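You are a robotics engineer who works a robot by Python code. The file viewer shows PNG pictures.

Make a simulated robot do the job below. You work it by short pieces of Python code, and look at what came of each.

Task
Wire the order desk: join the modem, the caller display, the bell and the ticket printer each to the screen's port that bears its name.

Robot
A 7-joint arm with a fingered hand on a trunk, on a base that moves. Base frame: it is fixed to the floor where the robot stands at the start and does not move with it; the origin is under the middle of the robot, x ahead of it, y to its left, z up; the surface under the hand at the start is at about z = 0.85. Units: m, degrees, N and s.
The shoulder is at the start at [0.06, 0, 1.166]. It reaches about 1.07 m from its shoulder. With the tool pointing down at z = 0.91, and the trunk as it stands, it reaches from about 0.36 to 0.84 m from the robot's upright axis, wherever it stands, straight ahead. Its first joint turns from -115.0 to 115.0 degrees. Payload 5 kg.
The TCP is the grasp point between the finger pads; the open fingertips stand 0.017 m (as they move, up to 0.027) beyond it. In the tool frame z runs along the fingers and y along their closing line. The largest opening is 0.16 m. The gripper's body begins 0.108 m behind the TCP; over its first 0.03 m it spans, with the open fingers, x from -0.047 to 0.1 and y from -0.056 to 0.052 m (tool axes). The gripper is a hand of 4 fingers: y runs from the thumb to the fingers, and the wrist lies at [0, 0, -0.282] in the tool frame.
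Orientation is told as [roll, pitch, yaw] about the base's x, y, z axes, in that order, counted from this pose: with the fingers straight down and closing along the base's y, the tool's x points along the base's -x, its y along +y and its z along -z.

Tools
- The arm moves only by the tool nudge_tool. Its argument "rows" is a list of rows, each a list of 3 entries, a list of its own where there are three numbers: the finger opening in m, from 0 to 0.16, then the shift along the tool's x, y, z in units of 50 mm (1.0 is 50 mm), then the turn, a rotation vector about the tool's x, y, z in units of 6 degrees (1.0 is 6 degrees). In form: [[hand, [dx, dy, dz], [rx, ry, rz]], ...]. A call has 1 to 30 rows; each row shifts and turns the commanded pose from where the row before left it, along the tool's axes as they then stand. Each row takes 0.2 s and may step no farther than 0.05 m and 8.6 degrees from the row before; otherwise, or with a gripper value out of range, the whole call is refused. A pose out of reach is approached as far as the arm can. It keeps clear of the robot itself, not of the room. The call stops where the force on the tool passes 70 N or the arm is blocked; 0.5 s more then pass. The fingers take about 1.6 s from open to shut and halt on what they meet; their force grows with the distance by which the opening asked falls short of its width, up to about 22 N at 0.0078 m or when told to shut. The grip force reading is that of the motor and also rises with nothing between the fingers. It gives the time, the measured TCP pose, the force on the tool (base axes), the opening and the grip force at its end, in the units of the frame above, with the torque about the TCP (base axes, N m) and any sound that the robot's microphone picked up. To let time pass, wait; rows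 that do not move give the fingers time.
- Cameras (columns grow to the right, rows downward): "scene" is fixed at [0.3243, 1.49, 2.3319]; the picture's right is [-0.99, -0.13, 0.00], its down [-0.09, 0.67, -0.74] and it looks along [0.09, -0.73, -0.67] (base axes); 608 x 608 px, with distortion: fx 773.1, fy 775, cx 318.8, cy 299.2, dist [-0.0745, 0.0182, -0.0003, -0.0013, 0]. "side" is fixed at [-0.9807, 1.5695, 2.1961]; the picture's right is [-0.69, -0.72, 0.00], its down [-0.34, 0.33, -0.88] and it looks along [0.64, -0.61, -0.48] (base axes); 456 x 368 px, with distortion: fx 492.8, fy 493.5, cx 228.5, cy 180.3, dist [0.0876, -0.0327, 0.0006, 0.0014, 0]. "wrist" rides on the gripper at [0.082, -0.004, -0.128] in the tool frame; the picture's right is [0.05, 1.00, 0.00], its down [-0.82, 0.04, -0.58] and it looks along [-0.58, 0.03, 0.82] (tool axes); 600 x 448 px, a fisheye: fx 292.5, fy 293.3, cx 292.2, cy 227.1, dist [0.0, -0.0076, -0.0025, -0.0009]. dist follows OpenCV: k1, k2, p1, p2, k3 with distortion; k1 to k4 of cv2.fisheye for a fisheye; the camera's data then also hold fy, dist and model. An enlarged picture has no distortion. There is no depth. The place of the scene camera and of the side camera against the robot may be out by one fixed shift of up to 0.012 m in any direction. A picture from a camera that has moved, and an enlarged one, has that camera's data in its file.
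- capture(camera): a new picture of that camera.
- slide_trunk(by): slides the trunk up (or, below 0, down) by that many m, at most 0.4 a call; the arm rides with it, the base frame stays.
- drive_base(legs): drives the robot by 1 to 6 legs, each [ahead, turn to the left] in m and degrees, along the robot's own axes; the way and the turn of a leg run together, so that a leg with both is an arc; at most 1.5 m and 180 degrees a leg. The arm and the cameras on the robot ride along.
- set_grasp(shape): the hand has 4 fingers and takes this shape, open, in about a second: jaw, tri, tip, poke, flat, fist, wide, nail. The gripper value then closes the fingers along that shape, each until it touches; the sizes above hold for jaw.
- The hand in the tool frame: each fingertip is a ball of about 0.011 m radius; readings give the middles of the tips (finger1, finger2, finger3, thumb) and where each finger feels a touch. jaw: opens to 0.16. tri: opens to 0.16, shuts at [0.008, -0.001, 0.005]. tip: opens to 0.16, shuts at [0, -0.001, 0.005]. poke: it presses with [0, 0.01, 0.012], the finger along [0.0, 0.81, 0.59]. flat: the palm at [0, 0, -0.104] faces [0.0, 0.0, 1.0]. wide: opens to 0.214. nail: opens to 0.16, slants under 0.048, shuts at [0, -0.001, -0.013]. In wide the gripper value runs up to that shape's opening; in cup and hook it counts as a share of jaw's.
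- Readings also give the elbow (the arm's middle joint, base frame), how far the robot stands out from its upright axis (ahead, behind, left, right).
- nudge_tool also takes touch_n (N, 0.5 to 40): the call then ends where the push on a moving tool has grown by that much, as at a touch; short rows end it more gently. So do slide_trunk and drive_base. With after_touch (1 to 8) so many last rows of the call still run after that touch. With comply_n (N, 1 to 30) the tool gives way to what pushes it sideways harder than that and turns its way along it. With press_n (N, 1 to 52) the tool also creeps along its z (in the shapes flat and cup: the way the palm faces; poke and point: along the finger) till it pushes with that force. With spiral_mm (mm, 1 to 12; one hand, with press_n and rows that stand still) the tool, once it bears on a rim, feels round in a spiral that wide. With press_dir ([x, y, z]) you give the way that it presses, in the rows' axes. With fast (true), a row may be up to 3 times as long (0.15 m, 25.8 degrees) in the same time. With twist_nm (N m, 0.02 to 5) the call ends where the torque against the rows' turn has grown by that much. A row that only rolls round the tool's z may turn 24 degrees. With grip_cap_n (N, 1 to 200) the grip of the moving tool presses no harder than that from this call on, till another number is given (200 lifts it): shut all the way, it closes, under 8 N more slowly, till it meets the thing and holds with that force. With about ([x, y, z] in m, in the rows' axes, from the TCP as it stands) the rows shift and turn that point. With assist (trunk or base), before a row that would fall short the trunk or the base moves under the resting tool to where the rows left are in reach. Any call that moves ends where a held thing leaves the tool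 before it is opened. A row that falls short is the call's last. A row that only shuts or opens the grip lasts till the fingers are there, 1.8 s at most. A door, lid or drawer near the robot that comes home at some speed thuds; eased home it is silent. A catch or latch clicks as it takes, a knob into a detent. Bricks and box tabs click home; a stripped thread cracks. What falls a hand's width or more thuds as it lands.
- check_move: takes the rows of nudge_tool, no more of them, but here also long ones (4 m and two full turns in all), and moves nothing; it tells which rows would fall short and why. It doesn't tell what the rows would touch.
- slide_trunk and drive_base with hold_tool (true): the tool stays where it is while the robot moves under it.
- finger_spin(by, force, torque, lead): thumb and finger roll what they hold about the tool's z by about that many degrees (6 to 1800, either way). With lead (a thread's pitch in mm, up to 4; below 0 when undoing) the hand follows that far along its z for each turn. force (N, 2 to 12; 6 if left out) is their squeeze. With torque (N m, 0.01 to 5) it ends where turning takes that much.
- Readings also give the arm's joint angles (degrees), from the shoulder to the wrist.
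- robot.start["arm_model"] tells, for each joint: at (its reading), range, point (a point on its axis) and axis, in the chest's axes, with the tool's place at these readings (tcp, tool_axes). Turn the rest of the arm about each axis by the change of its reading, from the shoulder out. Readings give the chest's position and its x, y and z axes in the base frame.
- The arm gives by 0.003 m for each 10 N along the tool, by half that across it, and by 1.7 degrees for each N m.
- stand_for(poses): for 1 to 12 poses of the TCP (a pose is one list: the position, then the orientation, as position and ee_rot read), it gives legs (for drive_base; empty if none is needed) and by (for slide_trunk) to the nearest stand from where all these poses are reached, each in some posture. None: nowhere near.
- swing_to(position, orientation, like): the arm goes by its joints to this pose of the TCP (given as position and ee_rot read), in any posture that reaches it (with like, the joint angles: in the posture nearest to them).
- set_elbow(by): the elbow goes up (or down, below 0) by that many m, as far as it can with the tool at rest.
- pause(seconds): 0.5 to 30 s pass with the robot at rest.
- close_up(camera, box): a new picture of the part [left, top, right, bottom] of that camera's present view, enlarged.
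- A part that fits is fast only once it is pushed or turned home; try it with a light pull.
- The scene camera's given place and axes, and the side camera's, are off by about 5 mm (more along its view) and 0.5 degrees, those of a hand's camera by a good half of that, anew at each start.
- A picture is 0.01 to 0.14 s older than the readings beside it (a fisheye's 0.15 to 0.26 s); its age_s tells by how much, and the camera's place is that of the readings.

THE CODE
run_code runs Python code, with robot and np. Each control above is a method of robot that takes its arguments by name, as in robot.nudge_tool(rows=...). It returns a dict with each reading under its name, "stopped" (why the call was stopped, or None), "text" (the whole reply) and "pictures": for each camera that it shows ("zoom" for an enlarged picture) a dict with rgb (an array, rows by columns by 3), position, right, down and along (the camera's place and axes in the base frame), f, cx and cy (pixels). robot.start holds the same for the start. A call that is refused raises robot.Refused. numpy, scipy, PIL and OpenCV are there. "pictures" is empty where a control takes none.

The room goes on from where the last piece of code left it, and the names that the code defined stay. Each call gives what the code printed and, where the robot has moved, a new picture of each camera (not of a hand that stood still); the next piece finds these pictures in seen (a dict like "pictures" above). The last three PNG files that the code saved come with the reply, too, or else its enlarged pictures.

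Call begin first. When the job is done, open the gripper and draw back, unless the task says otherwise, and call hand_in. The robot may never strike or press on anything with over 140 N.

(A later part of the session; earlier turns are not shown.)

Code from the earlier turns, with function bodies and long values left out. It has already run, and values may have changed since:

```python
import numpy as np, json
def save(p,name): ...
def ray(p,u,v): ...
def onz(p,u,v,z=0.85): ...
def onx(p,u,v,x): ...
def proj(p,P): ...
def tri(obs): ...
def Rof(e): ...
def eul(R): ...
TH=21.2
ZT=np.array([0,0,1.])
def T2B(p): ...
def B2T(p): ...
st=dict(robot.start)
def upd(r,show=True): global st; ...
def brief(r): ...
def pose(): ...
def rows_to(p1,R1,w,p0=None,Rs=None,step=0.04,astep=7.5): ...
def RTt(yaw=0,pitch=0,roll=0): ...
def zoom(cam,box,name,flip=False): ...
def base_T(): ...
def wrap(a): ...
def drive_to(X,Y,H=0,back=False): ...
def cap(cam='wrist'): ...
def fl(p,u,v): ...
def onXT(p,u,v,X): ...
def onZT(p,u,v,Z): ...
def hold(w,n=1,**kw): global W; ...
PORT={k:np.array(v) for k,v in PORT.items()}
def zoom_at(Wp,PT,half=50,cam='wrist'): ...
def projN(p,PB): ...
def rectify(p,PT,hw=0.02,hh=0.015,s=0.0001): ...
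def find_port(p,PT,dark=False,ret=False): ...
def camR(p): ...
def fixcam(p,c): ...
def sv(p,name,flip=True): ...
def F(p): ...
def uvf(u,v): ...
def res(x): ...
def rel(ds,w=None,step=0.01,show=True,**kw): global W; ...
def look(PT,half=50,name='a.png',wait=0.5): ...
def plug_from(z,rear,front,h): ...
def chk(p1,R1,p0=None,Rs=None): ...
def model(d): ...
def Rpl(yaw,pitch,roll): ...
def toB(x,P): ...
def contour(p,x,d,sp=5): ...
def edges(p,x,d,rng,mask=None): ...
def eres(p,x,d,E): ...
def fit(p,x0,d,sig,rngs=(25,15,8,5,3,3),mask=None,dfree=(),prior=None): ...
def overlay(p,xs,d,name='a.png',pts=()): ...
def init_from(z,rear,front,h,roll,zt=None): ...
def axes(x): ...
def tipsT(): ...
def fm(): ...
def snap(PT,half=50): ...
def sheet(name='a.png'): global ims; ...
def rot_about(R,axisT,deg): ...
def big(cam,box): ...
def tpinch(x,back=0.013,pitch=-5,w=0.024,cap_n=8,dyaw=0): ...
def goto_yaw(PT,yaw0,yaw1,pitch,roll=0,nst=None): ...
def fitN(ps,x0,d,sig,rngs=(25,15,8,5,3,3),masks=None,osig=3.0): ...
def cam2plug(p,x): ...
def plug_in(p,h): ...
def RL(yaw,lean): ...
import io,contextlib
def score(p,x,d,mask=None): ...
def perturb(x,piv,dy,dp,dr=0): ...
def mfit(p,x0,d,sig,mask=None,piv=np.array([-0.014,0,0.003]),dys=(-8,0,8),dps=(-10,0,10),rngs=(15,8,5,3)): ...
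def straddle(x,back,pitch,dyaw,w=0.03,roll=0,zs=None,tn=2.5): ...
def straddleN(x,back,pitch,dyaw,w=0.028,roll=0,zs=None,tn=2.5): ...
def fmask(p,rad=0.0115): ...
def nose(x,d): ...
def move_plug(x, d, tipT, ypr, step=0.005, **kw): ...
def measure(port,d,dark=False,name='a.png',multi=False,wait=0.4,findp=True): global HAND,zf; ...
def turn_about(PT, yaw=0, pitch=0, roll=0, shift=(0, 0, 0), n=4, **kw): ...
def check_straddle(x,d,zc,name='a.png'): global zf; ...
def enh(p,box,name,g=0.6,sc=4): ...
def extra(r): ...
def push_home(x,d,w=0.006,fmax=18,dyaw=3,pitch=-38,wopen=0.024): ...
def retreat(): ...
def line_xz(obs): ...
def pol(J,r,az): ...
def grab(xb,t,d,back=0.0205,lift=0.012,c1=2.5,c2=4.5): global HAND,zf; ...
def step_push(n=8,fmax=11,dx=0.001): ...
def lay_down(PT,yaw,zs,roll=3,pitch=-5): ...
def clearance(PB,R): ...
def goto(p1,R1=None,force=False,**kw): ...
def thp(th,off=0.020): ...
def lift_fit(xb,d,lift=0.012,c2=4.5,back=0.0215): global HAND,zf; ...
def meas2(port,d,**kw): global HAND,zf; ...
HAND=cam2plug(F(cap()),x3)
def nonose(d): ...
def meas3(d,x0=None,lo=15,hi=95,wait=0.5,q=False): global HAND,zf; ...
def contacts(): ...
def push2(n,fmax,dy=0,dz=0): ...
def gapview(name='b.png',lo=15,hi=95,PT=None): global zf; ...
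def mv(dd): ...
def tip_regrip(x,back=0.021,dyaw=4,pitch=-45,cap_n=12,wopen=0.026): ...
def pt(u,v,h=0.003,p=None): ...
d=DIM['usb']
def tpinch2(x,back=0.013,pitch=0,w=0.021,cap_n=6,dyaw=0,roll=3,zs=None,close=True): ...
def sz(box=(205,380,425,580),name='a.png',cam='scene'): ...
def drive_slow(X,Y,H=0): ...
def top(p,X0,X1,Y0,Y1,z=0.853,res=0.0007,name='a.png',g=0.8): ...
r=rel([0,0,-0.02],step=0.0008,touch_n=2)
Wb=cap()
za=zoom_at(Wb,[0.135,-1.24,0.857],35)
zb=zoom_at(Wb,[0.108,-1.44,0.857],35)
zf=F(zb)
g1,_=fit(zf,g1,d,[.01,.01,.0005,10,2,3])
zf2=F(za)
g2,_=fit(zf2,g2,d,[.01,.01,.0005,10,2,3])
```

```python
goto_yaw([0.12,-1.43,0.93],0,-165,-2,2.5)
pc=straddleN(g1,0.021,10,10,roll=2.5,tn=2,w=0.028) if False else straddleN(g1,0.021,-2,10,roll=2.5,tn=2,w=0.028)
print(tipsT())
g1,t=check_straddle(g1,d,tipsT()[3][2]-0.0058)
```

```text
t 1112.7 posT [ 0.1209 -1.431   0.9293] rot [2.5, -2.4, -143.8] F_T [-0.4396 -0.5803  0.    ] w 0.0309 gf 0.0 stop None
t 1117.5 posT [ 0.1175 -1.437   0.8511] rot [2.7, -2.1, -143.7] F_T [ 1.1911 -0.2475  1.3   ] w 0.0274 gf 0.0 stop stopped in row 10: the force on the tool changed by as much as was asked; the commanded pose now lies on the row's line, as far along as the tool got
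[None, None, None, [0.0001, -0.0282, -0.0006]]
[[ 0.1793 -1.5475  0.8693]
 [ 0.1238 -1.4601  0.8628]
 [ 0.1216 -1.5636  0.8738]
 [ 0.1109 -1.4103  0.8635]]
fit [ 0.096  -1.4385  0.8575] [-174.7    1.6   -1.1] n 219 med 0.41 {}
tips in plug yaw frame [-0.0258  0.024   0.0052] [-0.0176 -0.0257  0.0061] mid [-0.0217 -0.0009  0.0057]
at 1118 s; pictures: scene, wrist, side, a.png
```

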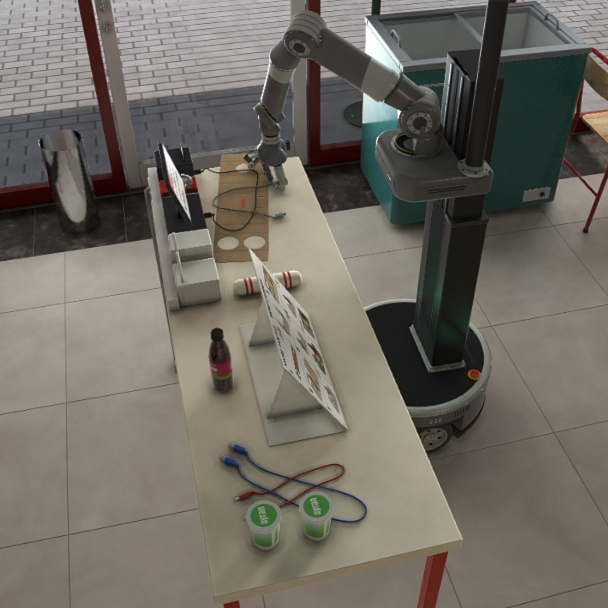

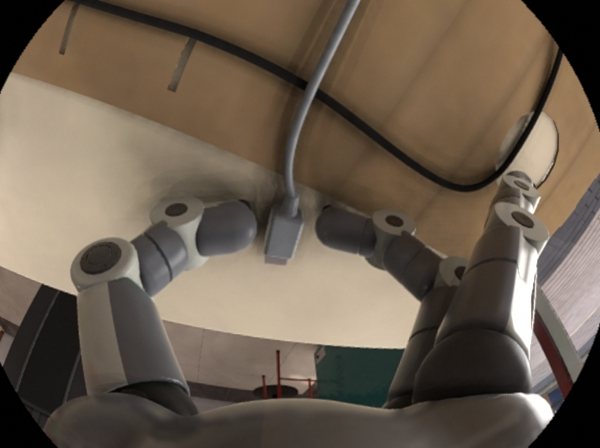

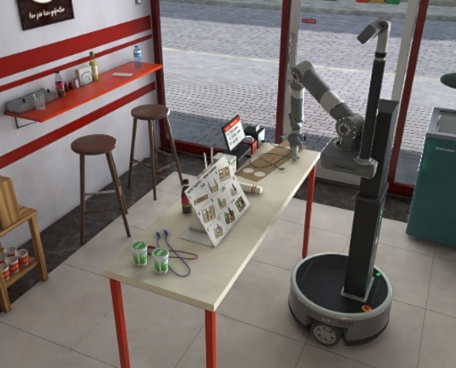

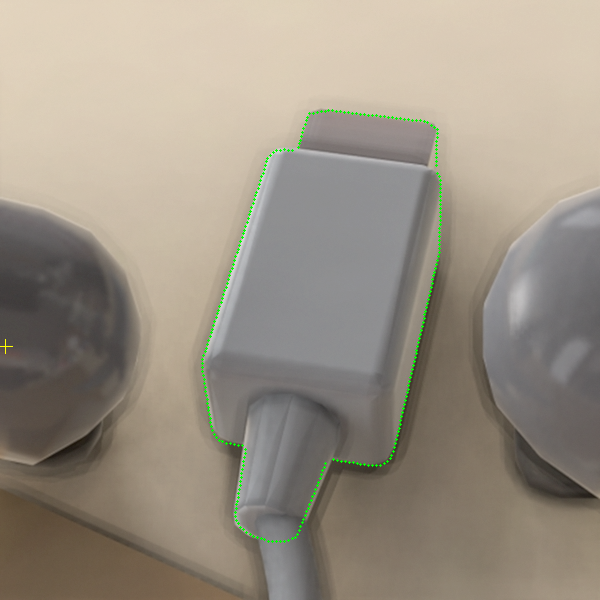

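```python
def close_nail(x,t,back=0.0215,lat=0.0003,ws=(0.019,0.0155)):
    a,n=axes(x); mid=(t[1]+t[3])/2
    rel([ZT*0.001,a*(-back-mid[0])+n*(lat-mid[1]),-ZT*0.0017],show=False); fm()
    for w_ in ws: hold(w_,2)
    r=hold(0.0,3,grip_cap_n=2.5); brief(r); print(st.get('touch'))
close_nail(g1,t)
g1,t=check_straddle(g1,d,g1[2],name='b.png')
x2=lift_fit(g1,d)
```

```text
F [-0.7 -0.2  0.2] touch [None, None, None, [-0.0004, -0.0279, -0.0011]] w 0.0271 f2 [ 0.1235 -1.4624  0.8615]
t 1123.3 posT [ 0.1179 -1.4385  0.8494] rot [2.8, -1.9, -143.7] F_T [0.3825 0.7097 1.9   ] w 0.0133 gf 2.4 stop None
[None, [0.0005, 0.008, -0.0114], None, [-0.0003, -0.0075, -0.0136]]
fit [ 0.0972 -1.4401  0.8572] [-170.5    3.     0.3] n 151 med 0.48 {}
tips in plug yaw frame [-0.0233  0.0177  0.0052] [-0.0198 -0.0181  0.0047] mid [-0.0216 -0.0002  0.0049]
t 1124.7 posT [ 0.1176 -1.4365  0.862 ] rot [2.9, -2.1, -143.8] F_T [-0.2644  0.4243 -0.3   ] w 0.0129 gf 2.4 stop None
[None, [0.0009, 0.0085, -0.0119], None, [-0.0015, -0.0077, -0.0127]] 0.0126
  score 112.1 [ 0.0964 -1.4403  0.8687] [-169.6    2.9    0.7]
  score 111.9 [ 0.0964 -1.4403  0.8687] [-169.6    2.9    0.9]
  score 111.7 [ 0.0964 -1.4403  0.8687] [-169.6    2.9    0.8]
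[[-0.0591  0.1016 -0.007 ]
 [-0.0241  0.0165  0.0047]
 [-0.0013  0.1134  0.003 ]
 [-0.0212 -0.0194  0.0048]] [   2.9   -2.1 -165. ]
at 1126 s; pictures: scene, wrist, side, b.png, a.png
```

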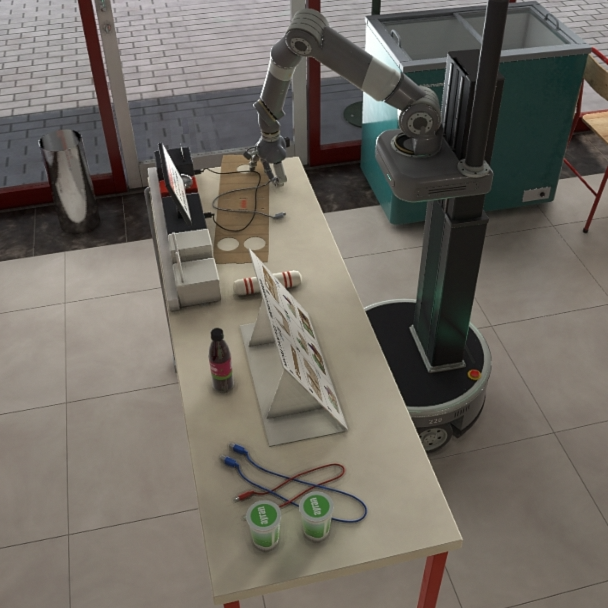

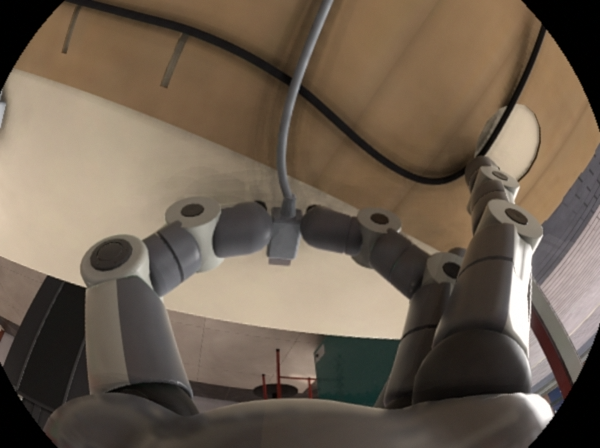

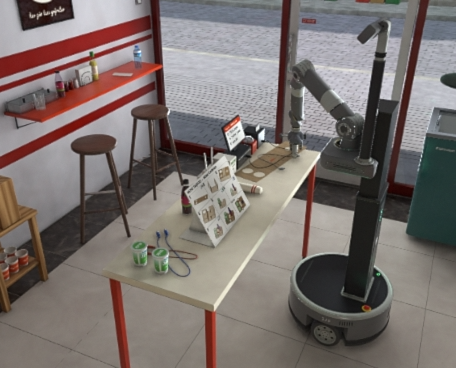

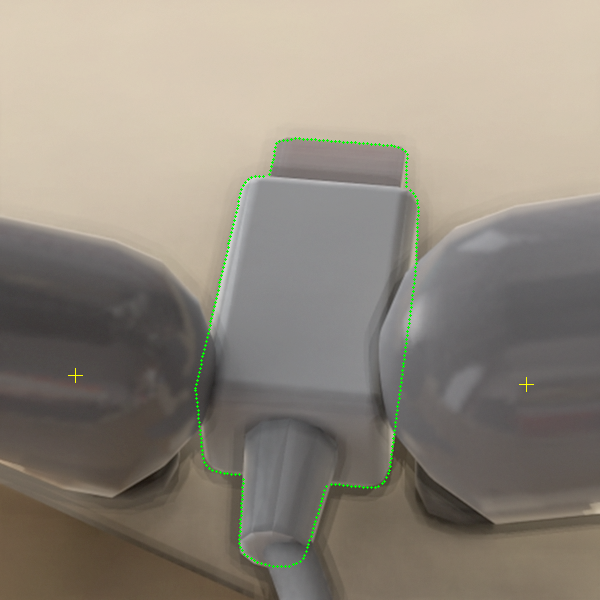

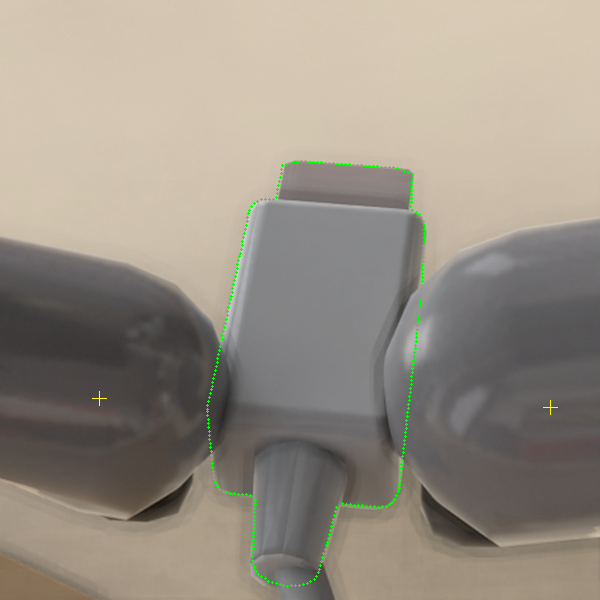

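```python
rel([-0.012,0.03,0.0],step=0.006,show=False)
r=rel([0,0,-0.016],step=0.0008,touch_n=2); print(r.get('touch'))
hold(0.018,1); hold(0.024,2); rel([0,0,0.002],show=False)
x0=x2.copy(); x0[:2]+=[-0.012,0.03]; x0[4:]=0
g1,t=check_straddle(x0,d,0.8574)
tp=tipsT(); r=turn_about((tp[1]+tp[3])/2,yaw=(g1[3]+13)-(eul(pose()[1])[2]-TH),n=3)
r=rel([0,0,-0.005],step=0.0007,touch_n=2)
g1,t=check_straddle(g1,d,0.8574)
```

```text
t 1129.7 posT [ 0.1062 -1.4071  0.8573] rot [3.1, -2.0, -143.7] F_T [-0.5498  1.0713  1.6   ] w 0.0126 gf 4.5 stop stopped in row 9: the force on the tool changed by as much as was asked; the commanded pose now lies on the row's line, as far along as the tool got
[[0.031, 0.1038, 0.0095], [0.0015, 0.0078, -0.0118], None, [-0.0005, -0.0079, -0.0133]]
fit [ 0.0854 -1.4114  0.8568] [-167.5    2.7   -0.3] n 192 med 0.41 {}
tips in plug yaw frame [-0.0242  0.0259  0.0142] [-0.0213 -0.0222  0.0147] mid [-0.0227  0.0018  0.0145]
t 1133.7 posT [ 0.1077 -1.4095  0.859 ] rot [2.8, -2.1, -133.5] F_T [ 0.1294  0.0571 -0.4   ] w 0.0241 gf 0.1 stop None
t 1135.8 posT [ 0.1064 -1.4079  0.8545] rot [2.9, -2.1, -133.6] F_T [-0.6526  0.2531  0.1   ] w 0.0241 gf 0.0 stop None
fit [ 0.0844 -1.4119  0.8572] [-167.2    2.5   -0. ] n 213 med 0.45 {}
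tips in plug yaw frame [-0.028   0.0233  0.0101] [-0.017  -0.0236  0.0104] mid [-0.0225 -0.0001  0.0102]
at 1136 s; pictures: scene, wrist, side, a.png
```

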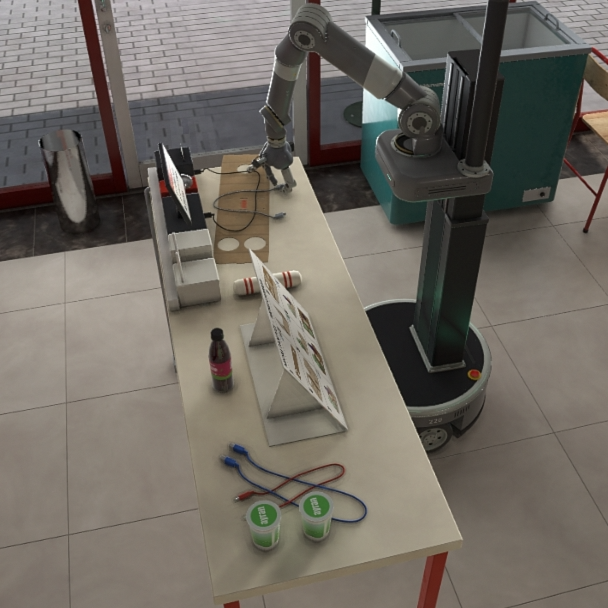

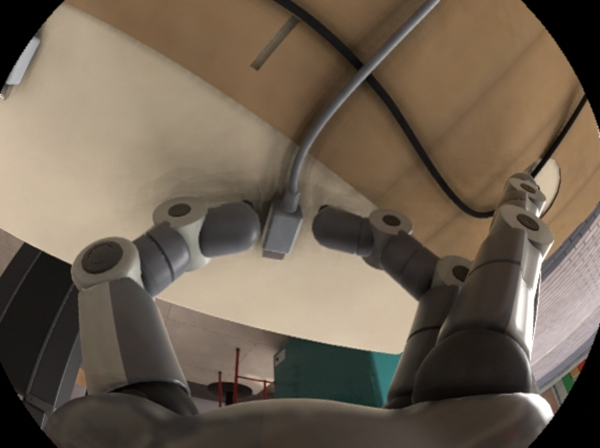

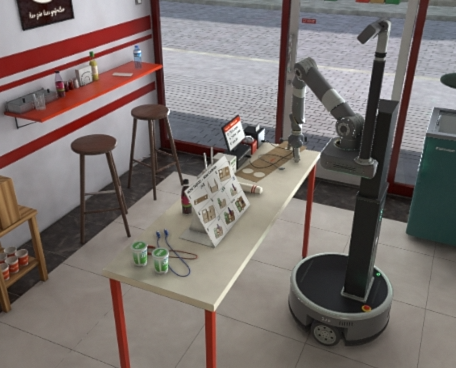

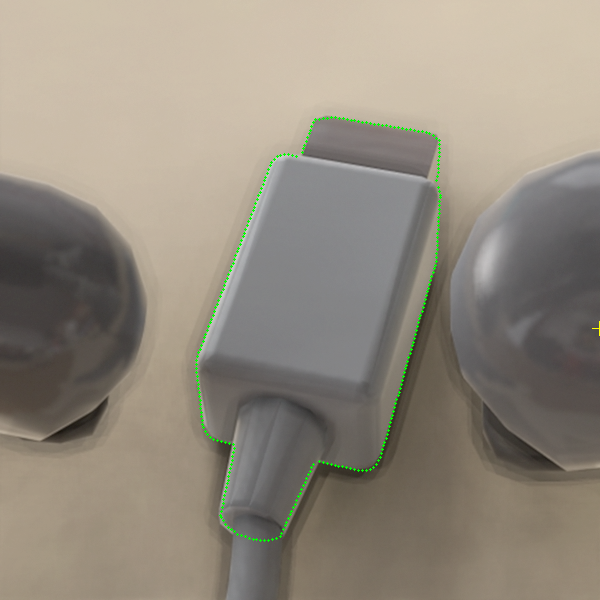

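```python
r=rel([0,0,-0.007],step=0.0007,touch_n=2); print(r.get('touch'))
g1,t=check_straddle(g1,d,0.8574,name='c.png')
close_nail(g1,t,back=0.0222,lat=0.0012)
g1,t=check_straddle(g1,d,g1[2],name='b.png')
```

```text
t 1138.6 posT [ 0.1071 -1.4094  0.8509] rot [2.8, -2.1, -133.6] F_T [0.6261 0.508  1.5   ] w 0.0241 gf 0.0 stop stopped in row 9: the force on the tool changed by as much as was asked; the commanded pose now lies on the row's line, as far along as the tool got
[None, None, None, [-0.0001, -0.025, -0.0006]]
fit [ 0.0846 -1.4108  0.8575] [-167.3    1.7   -1.1] n 195 med 0.45 {}
tips in plug yaw frame [-0.028   0.0259  0.0064] [-0.0169 -0.021   0.0067] mid [-0.0224  0.0025  0.0065]
   F [-0.6  0.3  2.5] touch [None, None, None, [0.0004, -0.0248, -0.001]] w 0.024 f2 [ 0.1166 -1.4283  0.8621]
t 1143.8 posT [ 0.1063 -1.4083  0.849 ] rot [2.9, -2.0, -133.6] F_T [ 0.2187 -1.3719  3.1   ] w 0.0132 gf 2.2 stop None
[[0.0311, 0.1143, 0.0022], [0.0007, 0.0079, -0.0118], None, [-0.0002, -0.0121, -0.0094]]
fit [ 0.0864 -1.4138  0.8574] [-160.6    2.8   -0.3] n 154 med 0.5 {}
tips in plug yaw frame [-0.0229  0.0179  0.0043] [-0.0188 -0.018   0.0052] mid [-0.0208 -0.0001  0.0048]
at 1144 s; pictures: scene, wrist, side, c.png, b.png
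```

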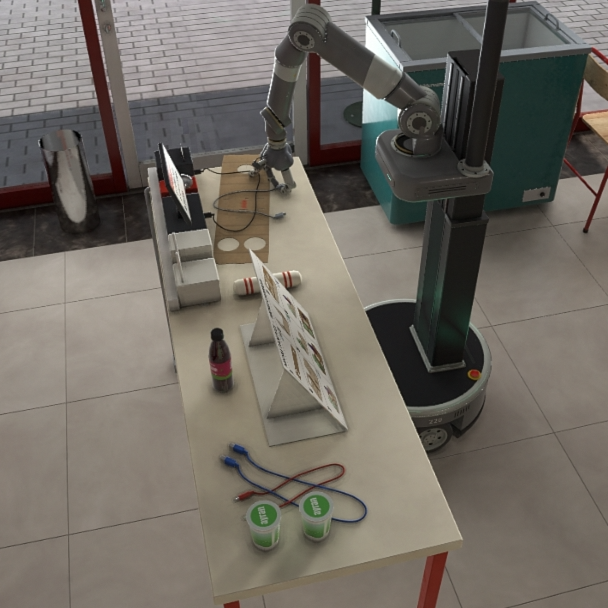

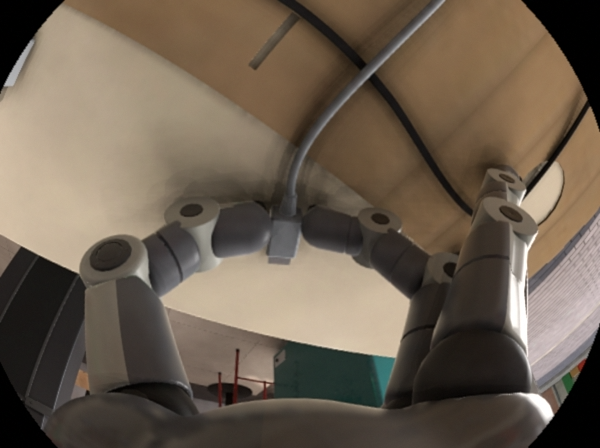

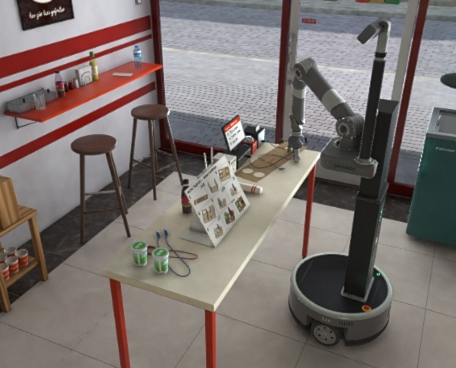

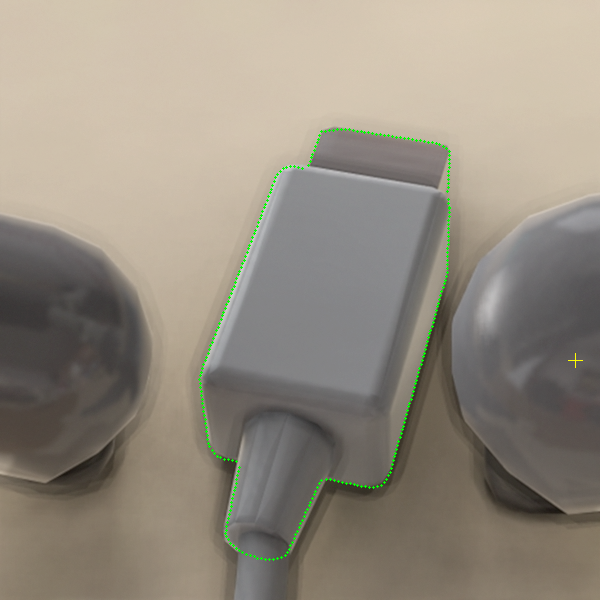

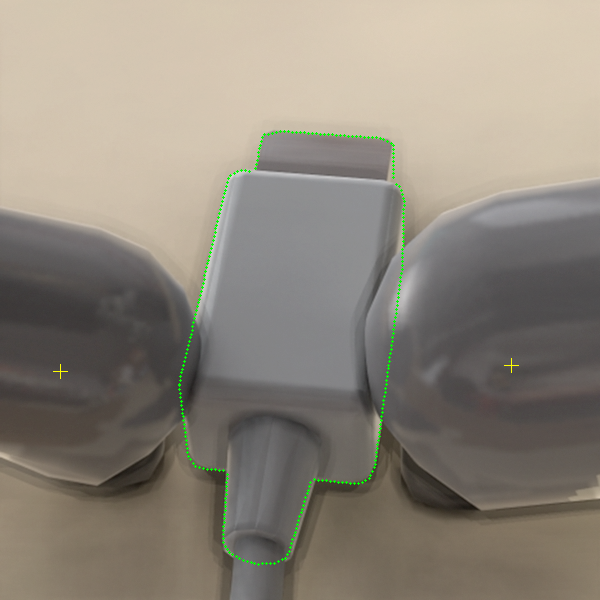

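```python
x2=lift_fit(g1,d)
e=eul(pose()[1]); y0=e[2]-TH; y0=y0-360 if y0>60 else y0
goto(T2B([0.16,-1.38,0.97]),step=0.015)
goto_yaw([0.19,-1.30,1.02],y0,8,-3,2.5)
upd(robot.pause(seconds=0.5),False); sz((200,150,320,270),'b.png')
```

```text
t 1145.3 posT [ 0.1045 -1.4058  0.8603] rot [2.7, -2.1, -133.6] F_T [ 0.1294  0.0571 -0.2   ] w 0.013 gf 2.6 stop None
[None, [0.001, 0.008, -0.0121], None, [-0.0006, -0.0077, -0.0133]] 0.0128
  score 117.3 [ 0.0846 -1.4121  0.8666] [-159.6    3.     1.9]
  score 116.4 [ 0.0846 -1.4121  0.8666] [-159.6    3.     1.9]
  score 110.5 [ 0.084  -1.4124  0.8659] [-159.8    2.3    1.7]
[[-0.06    0.1039 -0.0088]
 [-0.0231  0.0177  0.0045]
 [-0.0003  0.1068 -0.0057]
 [-0.0198 -0.0182  0.0069]] [   2.7   -2.1 -154.8]
t 1148.9 posT [ 0.1591 -1.3817  0.9707] rot [2.7, -2.1, -133.6] F_T [ 0.565  -0.7555  0.4   ] w 0.0128 gf 4.4 stop None
t 1154.9 posT [ 0.1911 -1.3011  1.0177] rot [2.4, -2.6, 29.0] F_T [-0.352 -0.078 -0.3  ] w 0.0127 gf 4.0 stop None
at 1155 s; pictures: scene, wrist, side, a.png, b.png
```

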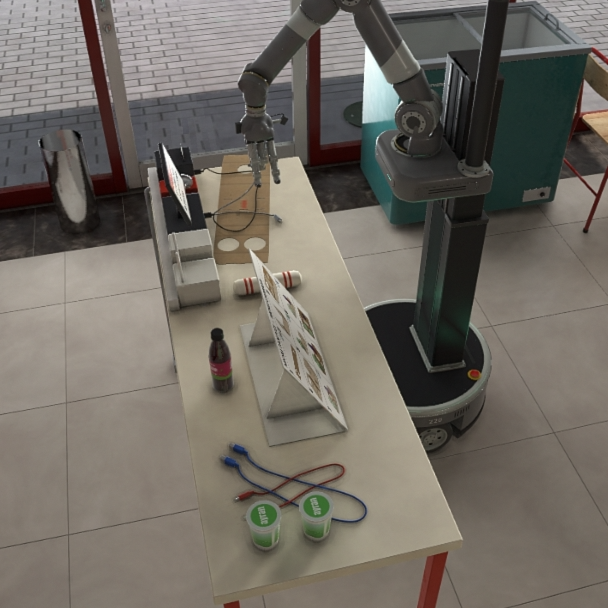

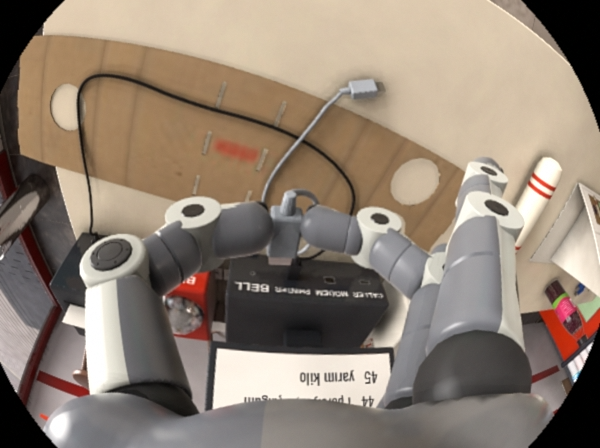

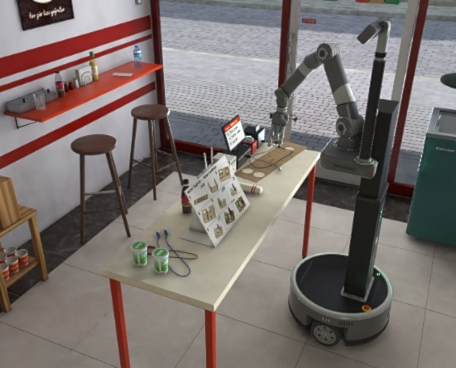

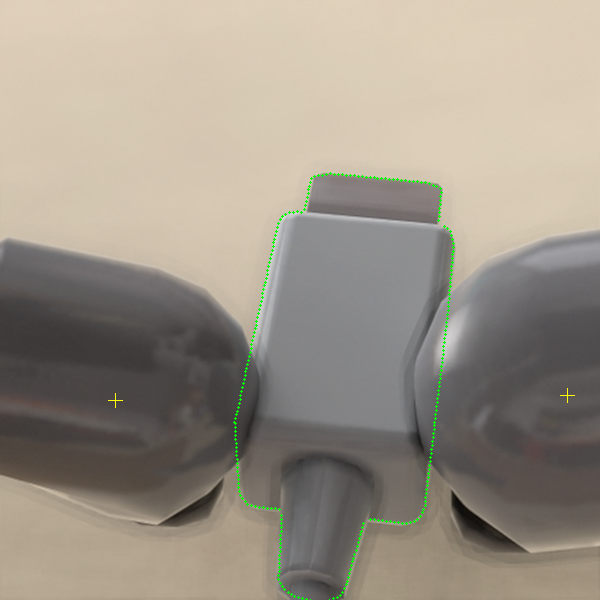

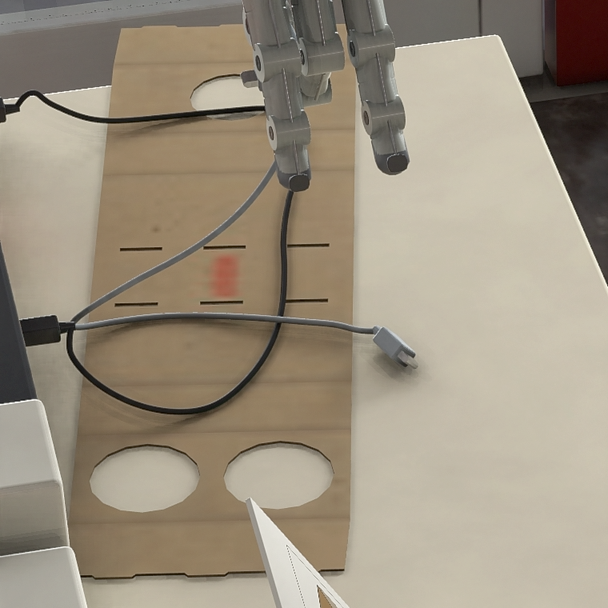

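```python
goto(T2B([0.16,-1.27,1.20]),step=0.012)
goto(T2B([0.14,-1.25,1.375]),step=0.012)
goto(T2B([0.13,-1.39,1.38]),step=0.008)
upd(robot.pause(seconds=3),False); sz((235,130,325,220),'b.png'); fm()
z=zoom_at(cap(),[0.11,-1.39,0.87],60); sv(z,'a.png')
```

```text
t 1158.9 posT [ 0.1588 -1.2706  1.2017] rot [2.4, -2.7, 28.8] F_T [-0.2379 -0.3368 -0.4   ] w 0.0125 gf 4.3 stop None
t 1162.4 posT [ 0.1393 -1.2497  1.3732] rot [2.4, -2.7, 28.8] F_T [-0.3673 -0.3938 -0.6   ] w 0.0117 gf 5.0 stop None
t 1166.5 posT [ 0.1311 -1.3884  1.3815] rot [2.4, -2.6, 28.9] F_T [ 0.0514  0.4091 -0.3   ] w 0.0117 gf 4.8 stop None
   F [ 0.4  0.7 -0.1] touch [None, [0.0008, 0.0085, -0.0113], None, [-0.0008, -0.0078, -0.013]] w 0.0117 f2 [ 0.1284 -1.3726  1.3941]
at 1171 s; pictures: scene, wrist, side, b.png, a.png
```

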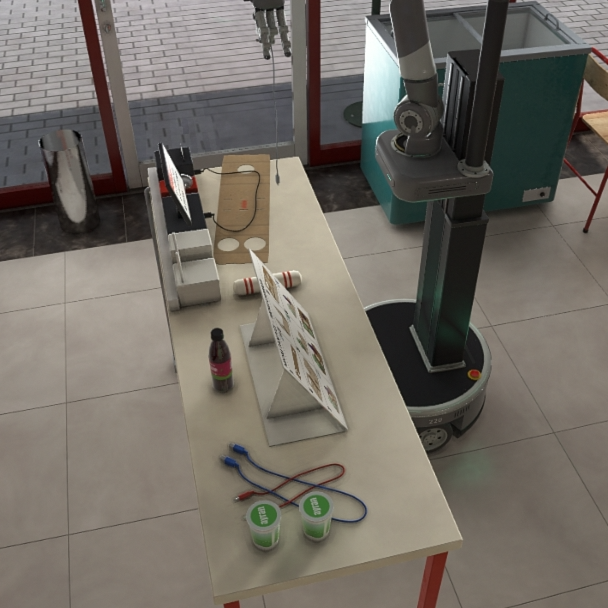

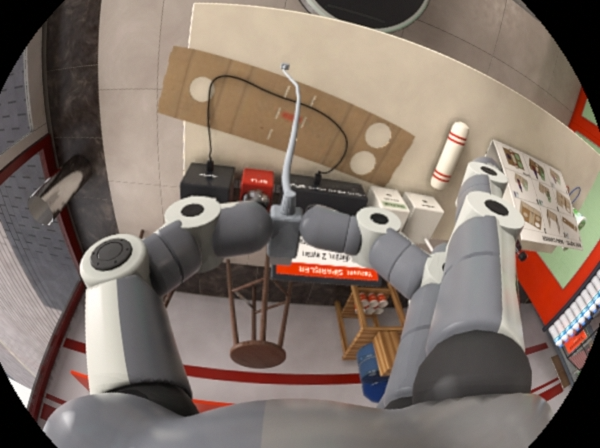

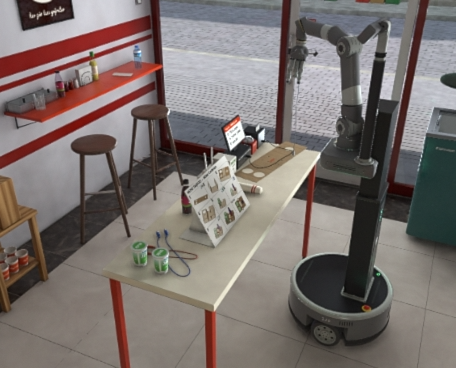

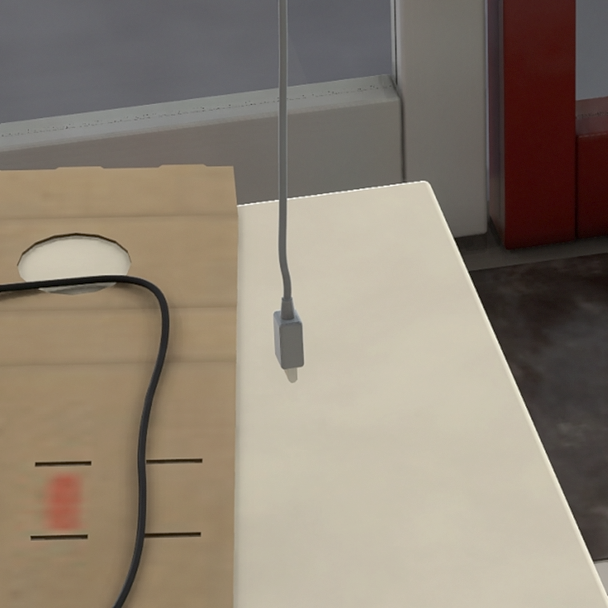

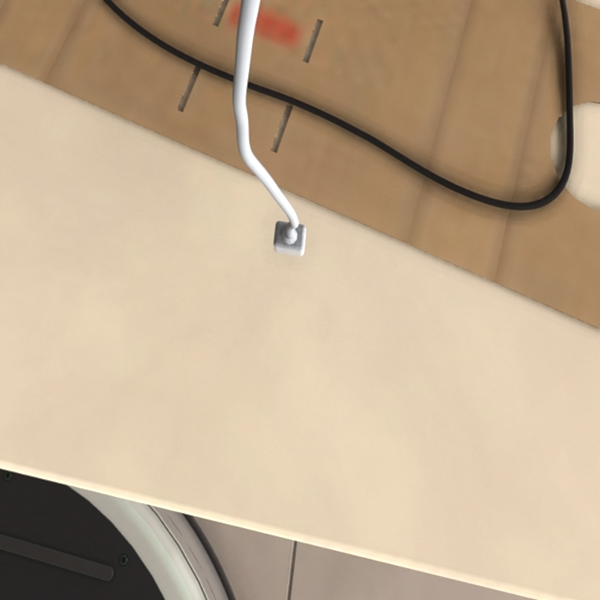

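```python
goto(T2B([0.125,-1.385,1.345]),step=0.005)
goto(T2B([0.15,-1.38,1.325]),step=0.005)
goto(T2B([0.19,-1.34,1.27]),step=0.008)
goto(T2B([0.24,-1.25,1.12]),step=0.012)
upd(robot.pause(seconds=0.5),False); sz((200,150,320,270),'b.png')
goto(T2B([0.27,-1.18,0.98]),step=0.012)
upd(robot.pause(seconds=0.5),False); sz((200,150,320,270),'c.png')
```

```text
t 1172.9 posT [ 0.1259 -1.3869  1.3457] rot [2.4, -2.6, 28.9] F_T [-0.1237 -0.5956  0.2   ] w 0.0117 gf 4.4 stop None
t 1174.8 posT [ 0.1494 -1.3789  1.3254] rot [2.4, -2.6, 29.0] F_T [-0.0571  0.1294 -0.7   ] w 0.0117 gf 5.1 stop None
t 1177.2 posT [ 0.1887 -1.3384  1.2687] rot [2.4, -2.6, 28.9] F_T [-0.3729  0.1446 -0.5   ] w 0.0122 gf 4.3 stop None
t 1180.9 posT [ 0.2416 -1.2511  1.1215] rot [2.3, -3.0, 29.2] F_T [-0.0989  0.5746  1.1   ] w 0.0123 gf 4.9 stop None
t 1184.7 posT [ 0.2698 -1.1797  0.9805] rot [2.3, -3.0, 29.2] F_T [ 0.3272 -1.0922  0.6   ] w 0.0123 gf 4.5 stop None
at 1185 s; pictures: scene, wrist, side, b.png, c.png
```

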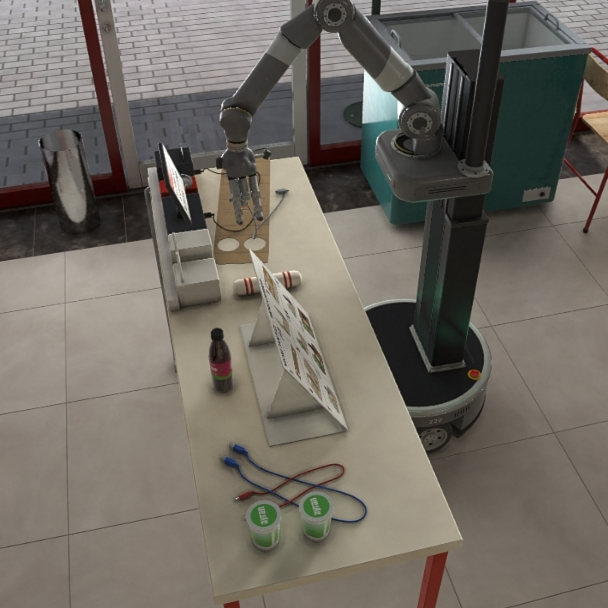

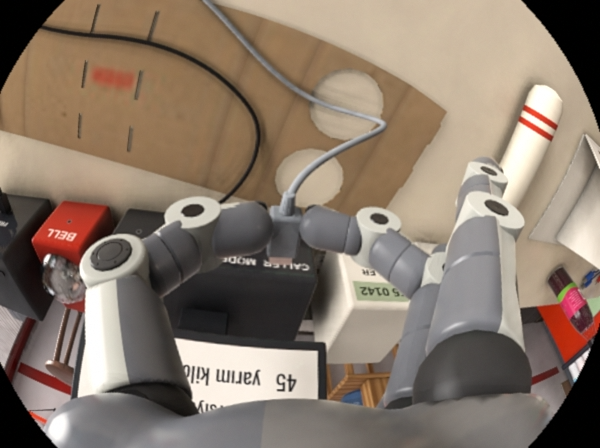

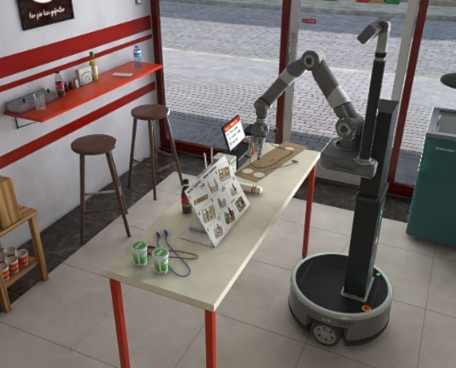

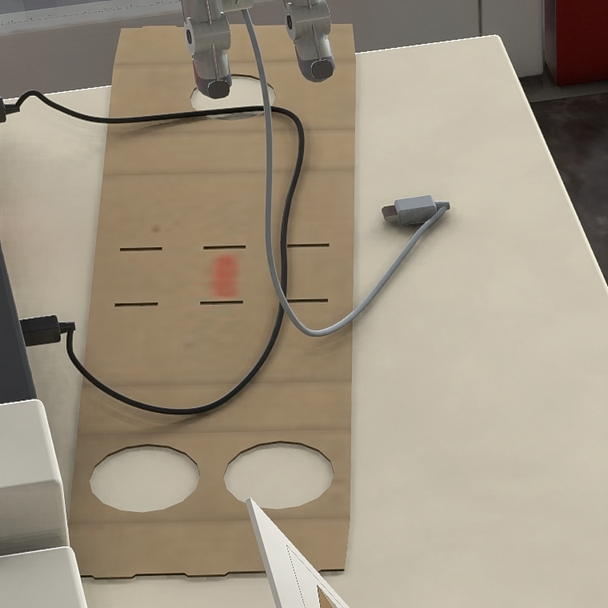

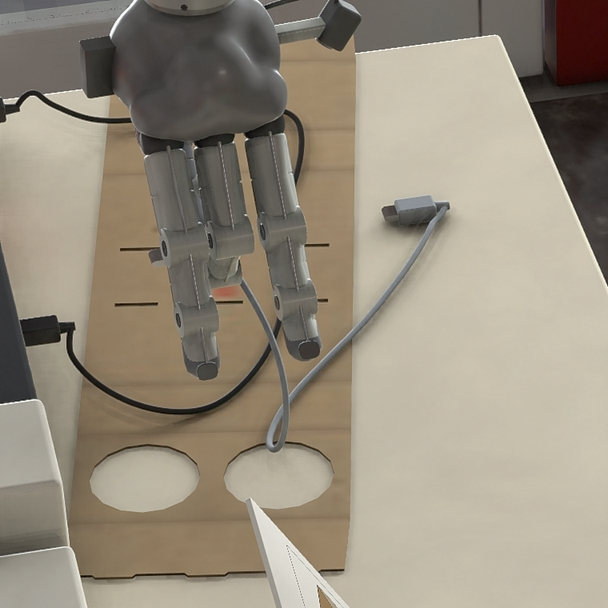

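```python
x2,_=measure('sC',d,multi=True,wait=0,findp=False)
r=move_plug(x2,d,[0.335,-1.161,0.90],(3,0,0),step=0.01)
upd(robot.pause(seconds=0.5),False); x2=plug_in(F(cap()),HAND)
r=move_plug(x2,d,[0.368,-1.1615,0.890],(3,0,0),step=0.008)
x2,P=measure('sC',d,multi=True,wait=0.5)
```

```text
score 106.7 [ 0.2898 -1.1799  0.9884] [ 3.9  1.7 -1.5]
  score 106.6 [ 0.2898 -1.1799  0.9883] [ 3.9  1.7 -1.5]
  score 106.5 [ 0.2898 -1.1799  0.9884] [ 3.9  1.7 -1.5]
nose [ 0.2994 -1.1792  0.9881] f3 front 0.2941 hand [ 2.3 -3.   8. ]
t 1187.8 posT [ 0.3048 -1.1598  0.8905] rot [3.7, -4.7, 27.9] F_T [ 0.0209 -0.2226 -0.1   ] w 0.0123 gf 4.1 stop None
t 1189.8 posT [ 0.3397 -1.16    0.8809] rot [3.7, -4.7, 28.1] F_T [-0.2074  0.295  -0.8   ] w 0.0123 gf 4.6 stop None
  score 87.5 [ 0.3601 -1.1603  0.8901] [ 2.3 -3.2 -0.5]
  score 87.3 [ 0.3601 -1.1603  0.8902] [ 2.3 -3.2 -0.3]
  score 86.3 [ 0.3595 -1.1602  0.8899] [3.1 0.3 0.6]
port [ 0.3785 -1.1574  0.8902] [ 68. 145.] 89.2
nose [ 0.3697 -1.1599  0.8907] f3 front 0.3657 hand [ 3.6 -4.7  6.8]
at 1190 s; pictures: scene, wrist, side, a.png
```

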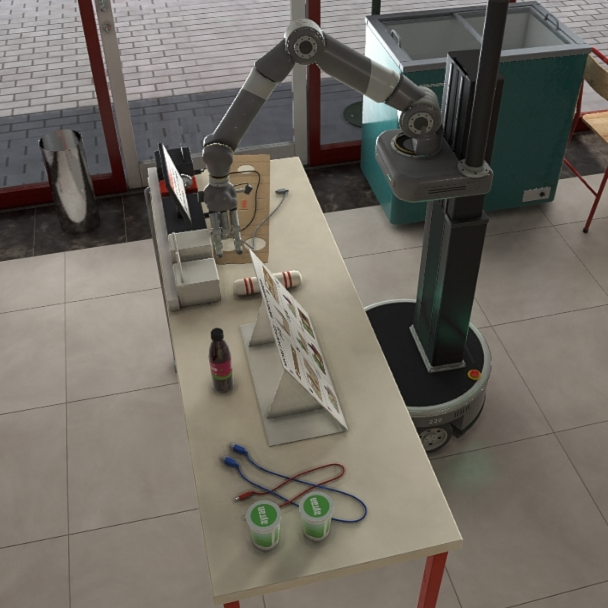

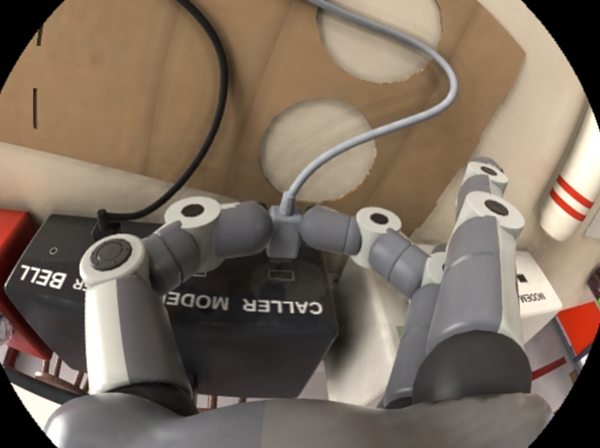

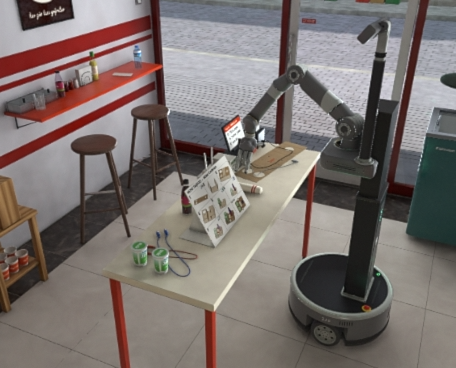

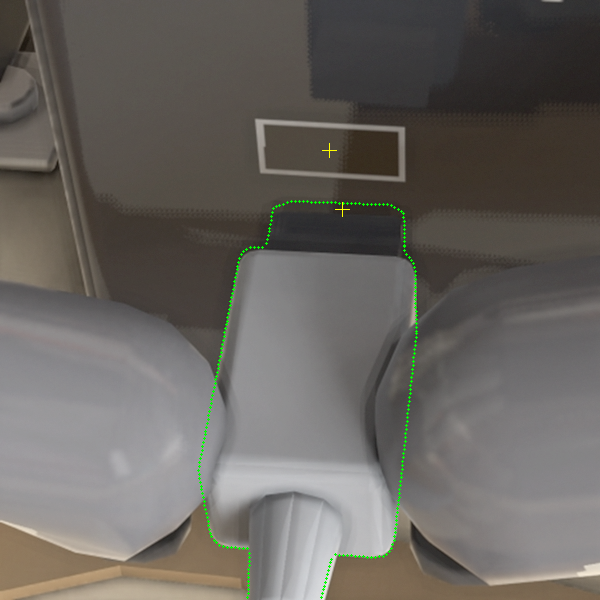

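```python
def meas4(d,port=None,dark=False,x0=None,wait=0.5,nn=False,lo=0,hi=255,half=54,name='a.png'):
    global zf,HAND
    if wait: upd(robot.pause(seconds=wait),False)
    Wb=cap(); xg=plug_in(F(Wb),HAND) if x0 is None else np.array(x0,float)
    z=zoom_at(Wb,xg[:3]-Rpl(*xg[3:])[:,0]*0.011+ZT*0.002,half); zf=F(z); dn=nonose(d) if nn else d
    with contextlib.redirect_stdout(io.StringIO()):
        x=mfit(zf,xg,dn,[.0015,.0015,.0012,6,6,3],mask=fmask(zf),dys=(-3,3),dps=(-5,0,5),piv=np.array([-0.01,0,0]),rngs=(10,6,4,3))
    HAND=cam2plug(zf,x); P=None
    if port is not None:
        try:
            zp=F(zoom_at(Wb,PORT[port],50)); uv,P,rect=find_port(zp,PORT[port],dark=dark,ret=True); print('port',P,np.round(rect[1],0),round(rect[2],1))
        except Exception as e: print('port not found',e)
    zz=dict(zf); im=np.asarray(zf['rgb']).astype(float); zz['rgb']=(255*np.clip((im-lo)/(hi-lo),0,1)).astype(np.uint8)
    overlay(zz,[x],dn,name,pts=[nose(x,d)]+([P] if P is not None else []))
    tp=(tipsT()-x[:3])@Rpl(*x[3:])
    print('plug',x[:3],np.round(x[3:],1),'nose',nose(x,d),'f3',round(tipsT()[2][0]+0.0095,4),'hand',np.round(eul(pose()[1])-[0,0,TH],1),'pads',np.round(tp[[1,3]][:,[0,2]].ravel()*1000,1)); return x,P
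PORT['sC']=P.copy()
x2,_=meas4(d,wait=0)
r=move_plug(x2,d,P+[-0.005,0,-0.0003],(4,0,0),step=0.003)
x2,P2=meas4(d,'sC')
```

```text
plug [ 0.3594 -1.1602  0.89  ] [3.4 0.  0.8] nose [ 0.369  -1.1596  0.89  ] f3 0.3657 hand [ 3.6 -4.7  6.8] pads [-22.1   3.5 -20.1   3.5]
t 1191.1 posT [ 0.3451 -1.1598  0.882 ] rot [3.0, -4.5, 29.0] F_T [ 0.4091 -0.0514 -1.3   ] w 0.0123 gf 4.5 stop None
port [ 0.3785 -1.153   0.879 ] [17. 87.] 90.0
plug [ 0.3638 -1.1596  0.8904] [ 3.9 -1.5  3.4] nose [ 0.3734 -1.1589  0.8907] f3 0.3693 hand [ 3.  -4.5  7.8] pads [-20.2   3.5 -18.9   5.7]
at 1192 s; pictures: scene, wrist, side, a.png
```

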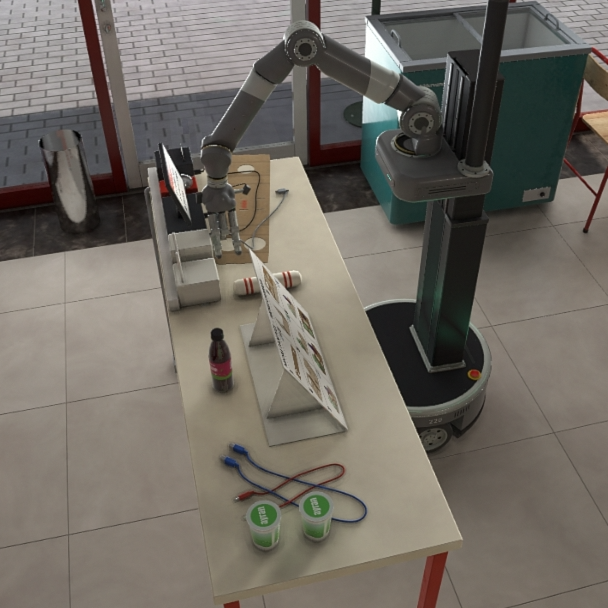

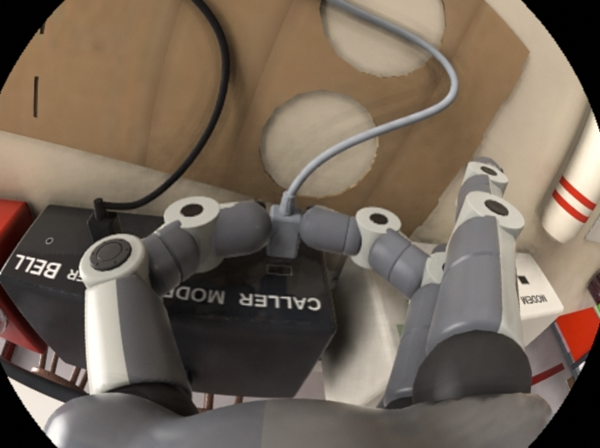

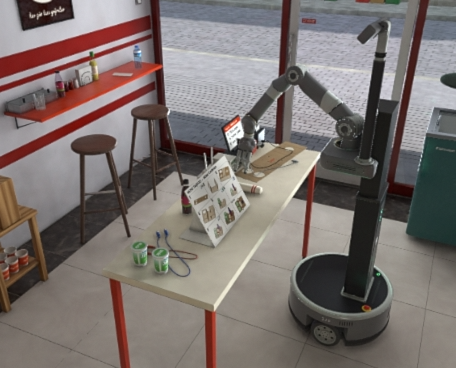

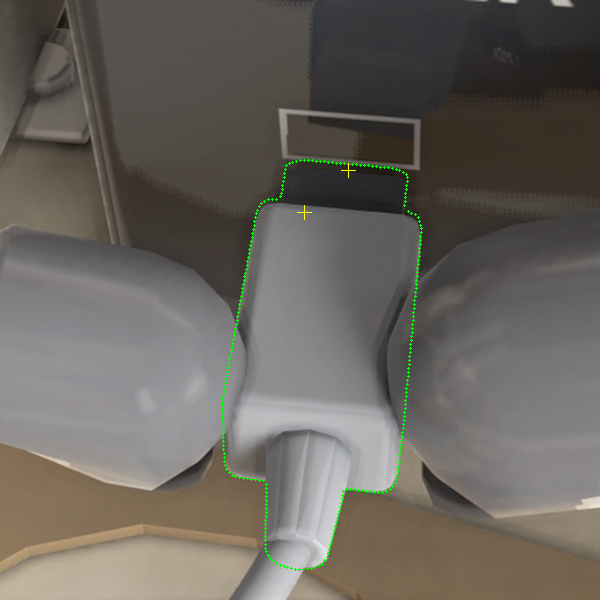

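```python
P=onXT(zf,*uvf(350,139),0.3785); print(P)
e=P+[0,0,-0.0003]-nose(x2,d); print(e)
r=rel([0.002,e[1],e[2]],step=0.003)
x2,_=meas4(d,name='b.png')
r=rel([0.010,0,0],step=0.0008,touch_n=2.5); print(contacts(),extra(r))
x2,_=meas4(d,nn=True)
```

```text
[ 0.3785 -1.1583  0.8902]
[ 0.0051  0.0006 -0.0008]
t 1192.2 posT [ 0.3466 -1.1604  0.8804] rot [3.0, -4.5, 29.0] F_T [-0.0209  0.2226 -0.3   ] w 0.0123 gf 5.2 stop None
plug [ 0.3652 -1.159   0.8888] [ 3.9 -0.7  4.2] nose [ 0.3748 -1.1584  0.8889] f3 0.3708 hand [ 3.  -4.5  7.8] pads [-20.1   2.9 -18.9   5.5]
t 1194.5 posT [ 0.3485 -1.1594  0.879 ] rot [3.0, -4.6, 28.9] F_T [-1.1244  0.9724 -0.6   ] w 0.0122 gf 4.8 stop stopped in row 7: the force on the tool changed by as much as was asked; the commanded pose now lies on the row's line, as far along as the tool got
[None, array([ 0.3449, -1.1518,  0.8915]), None, array([ 0.3496, -1.1679,  0.8912])] []
plug [ 0.3673 -1.1589  0.8876] [3.5 0.7 3.7] nose [ 0.3768 -1.1583  0.8874] f3 0.373 hand [ 3.  -4.6  7.7] pads [-21.1   3.3 -18.8   5. ]
at 1195 s; pictures: scene, wrist, side, b.png, a.png
```

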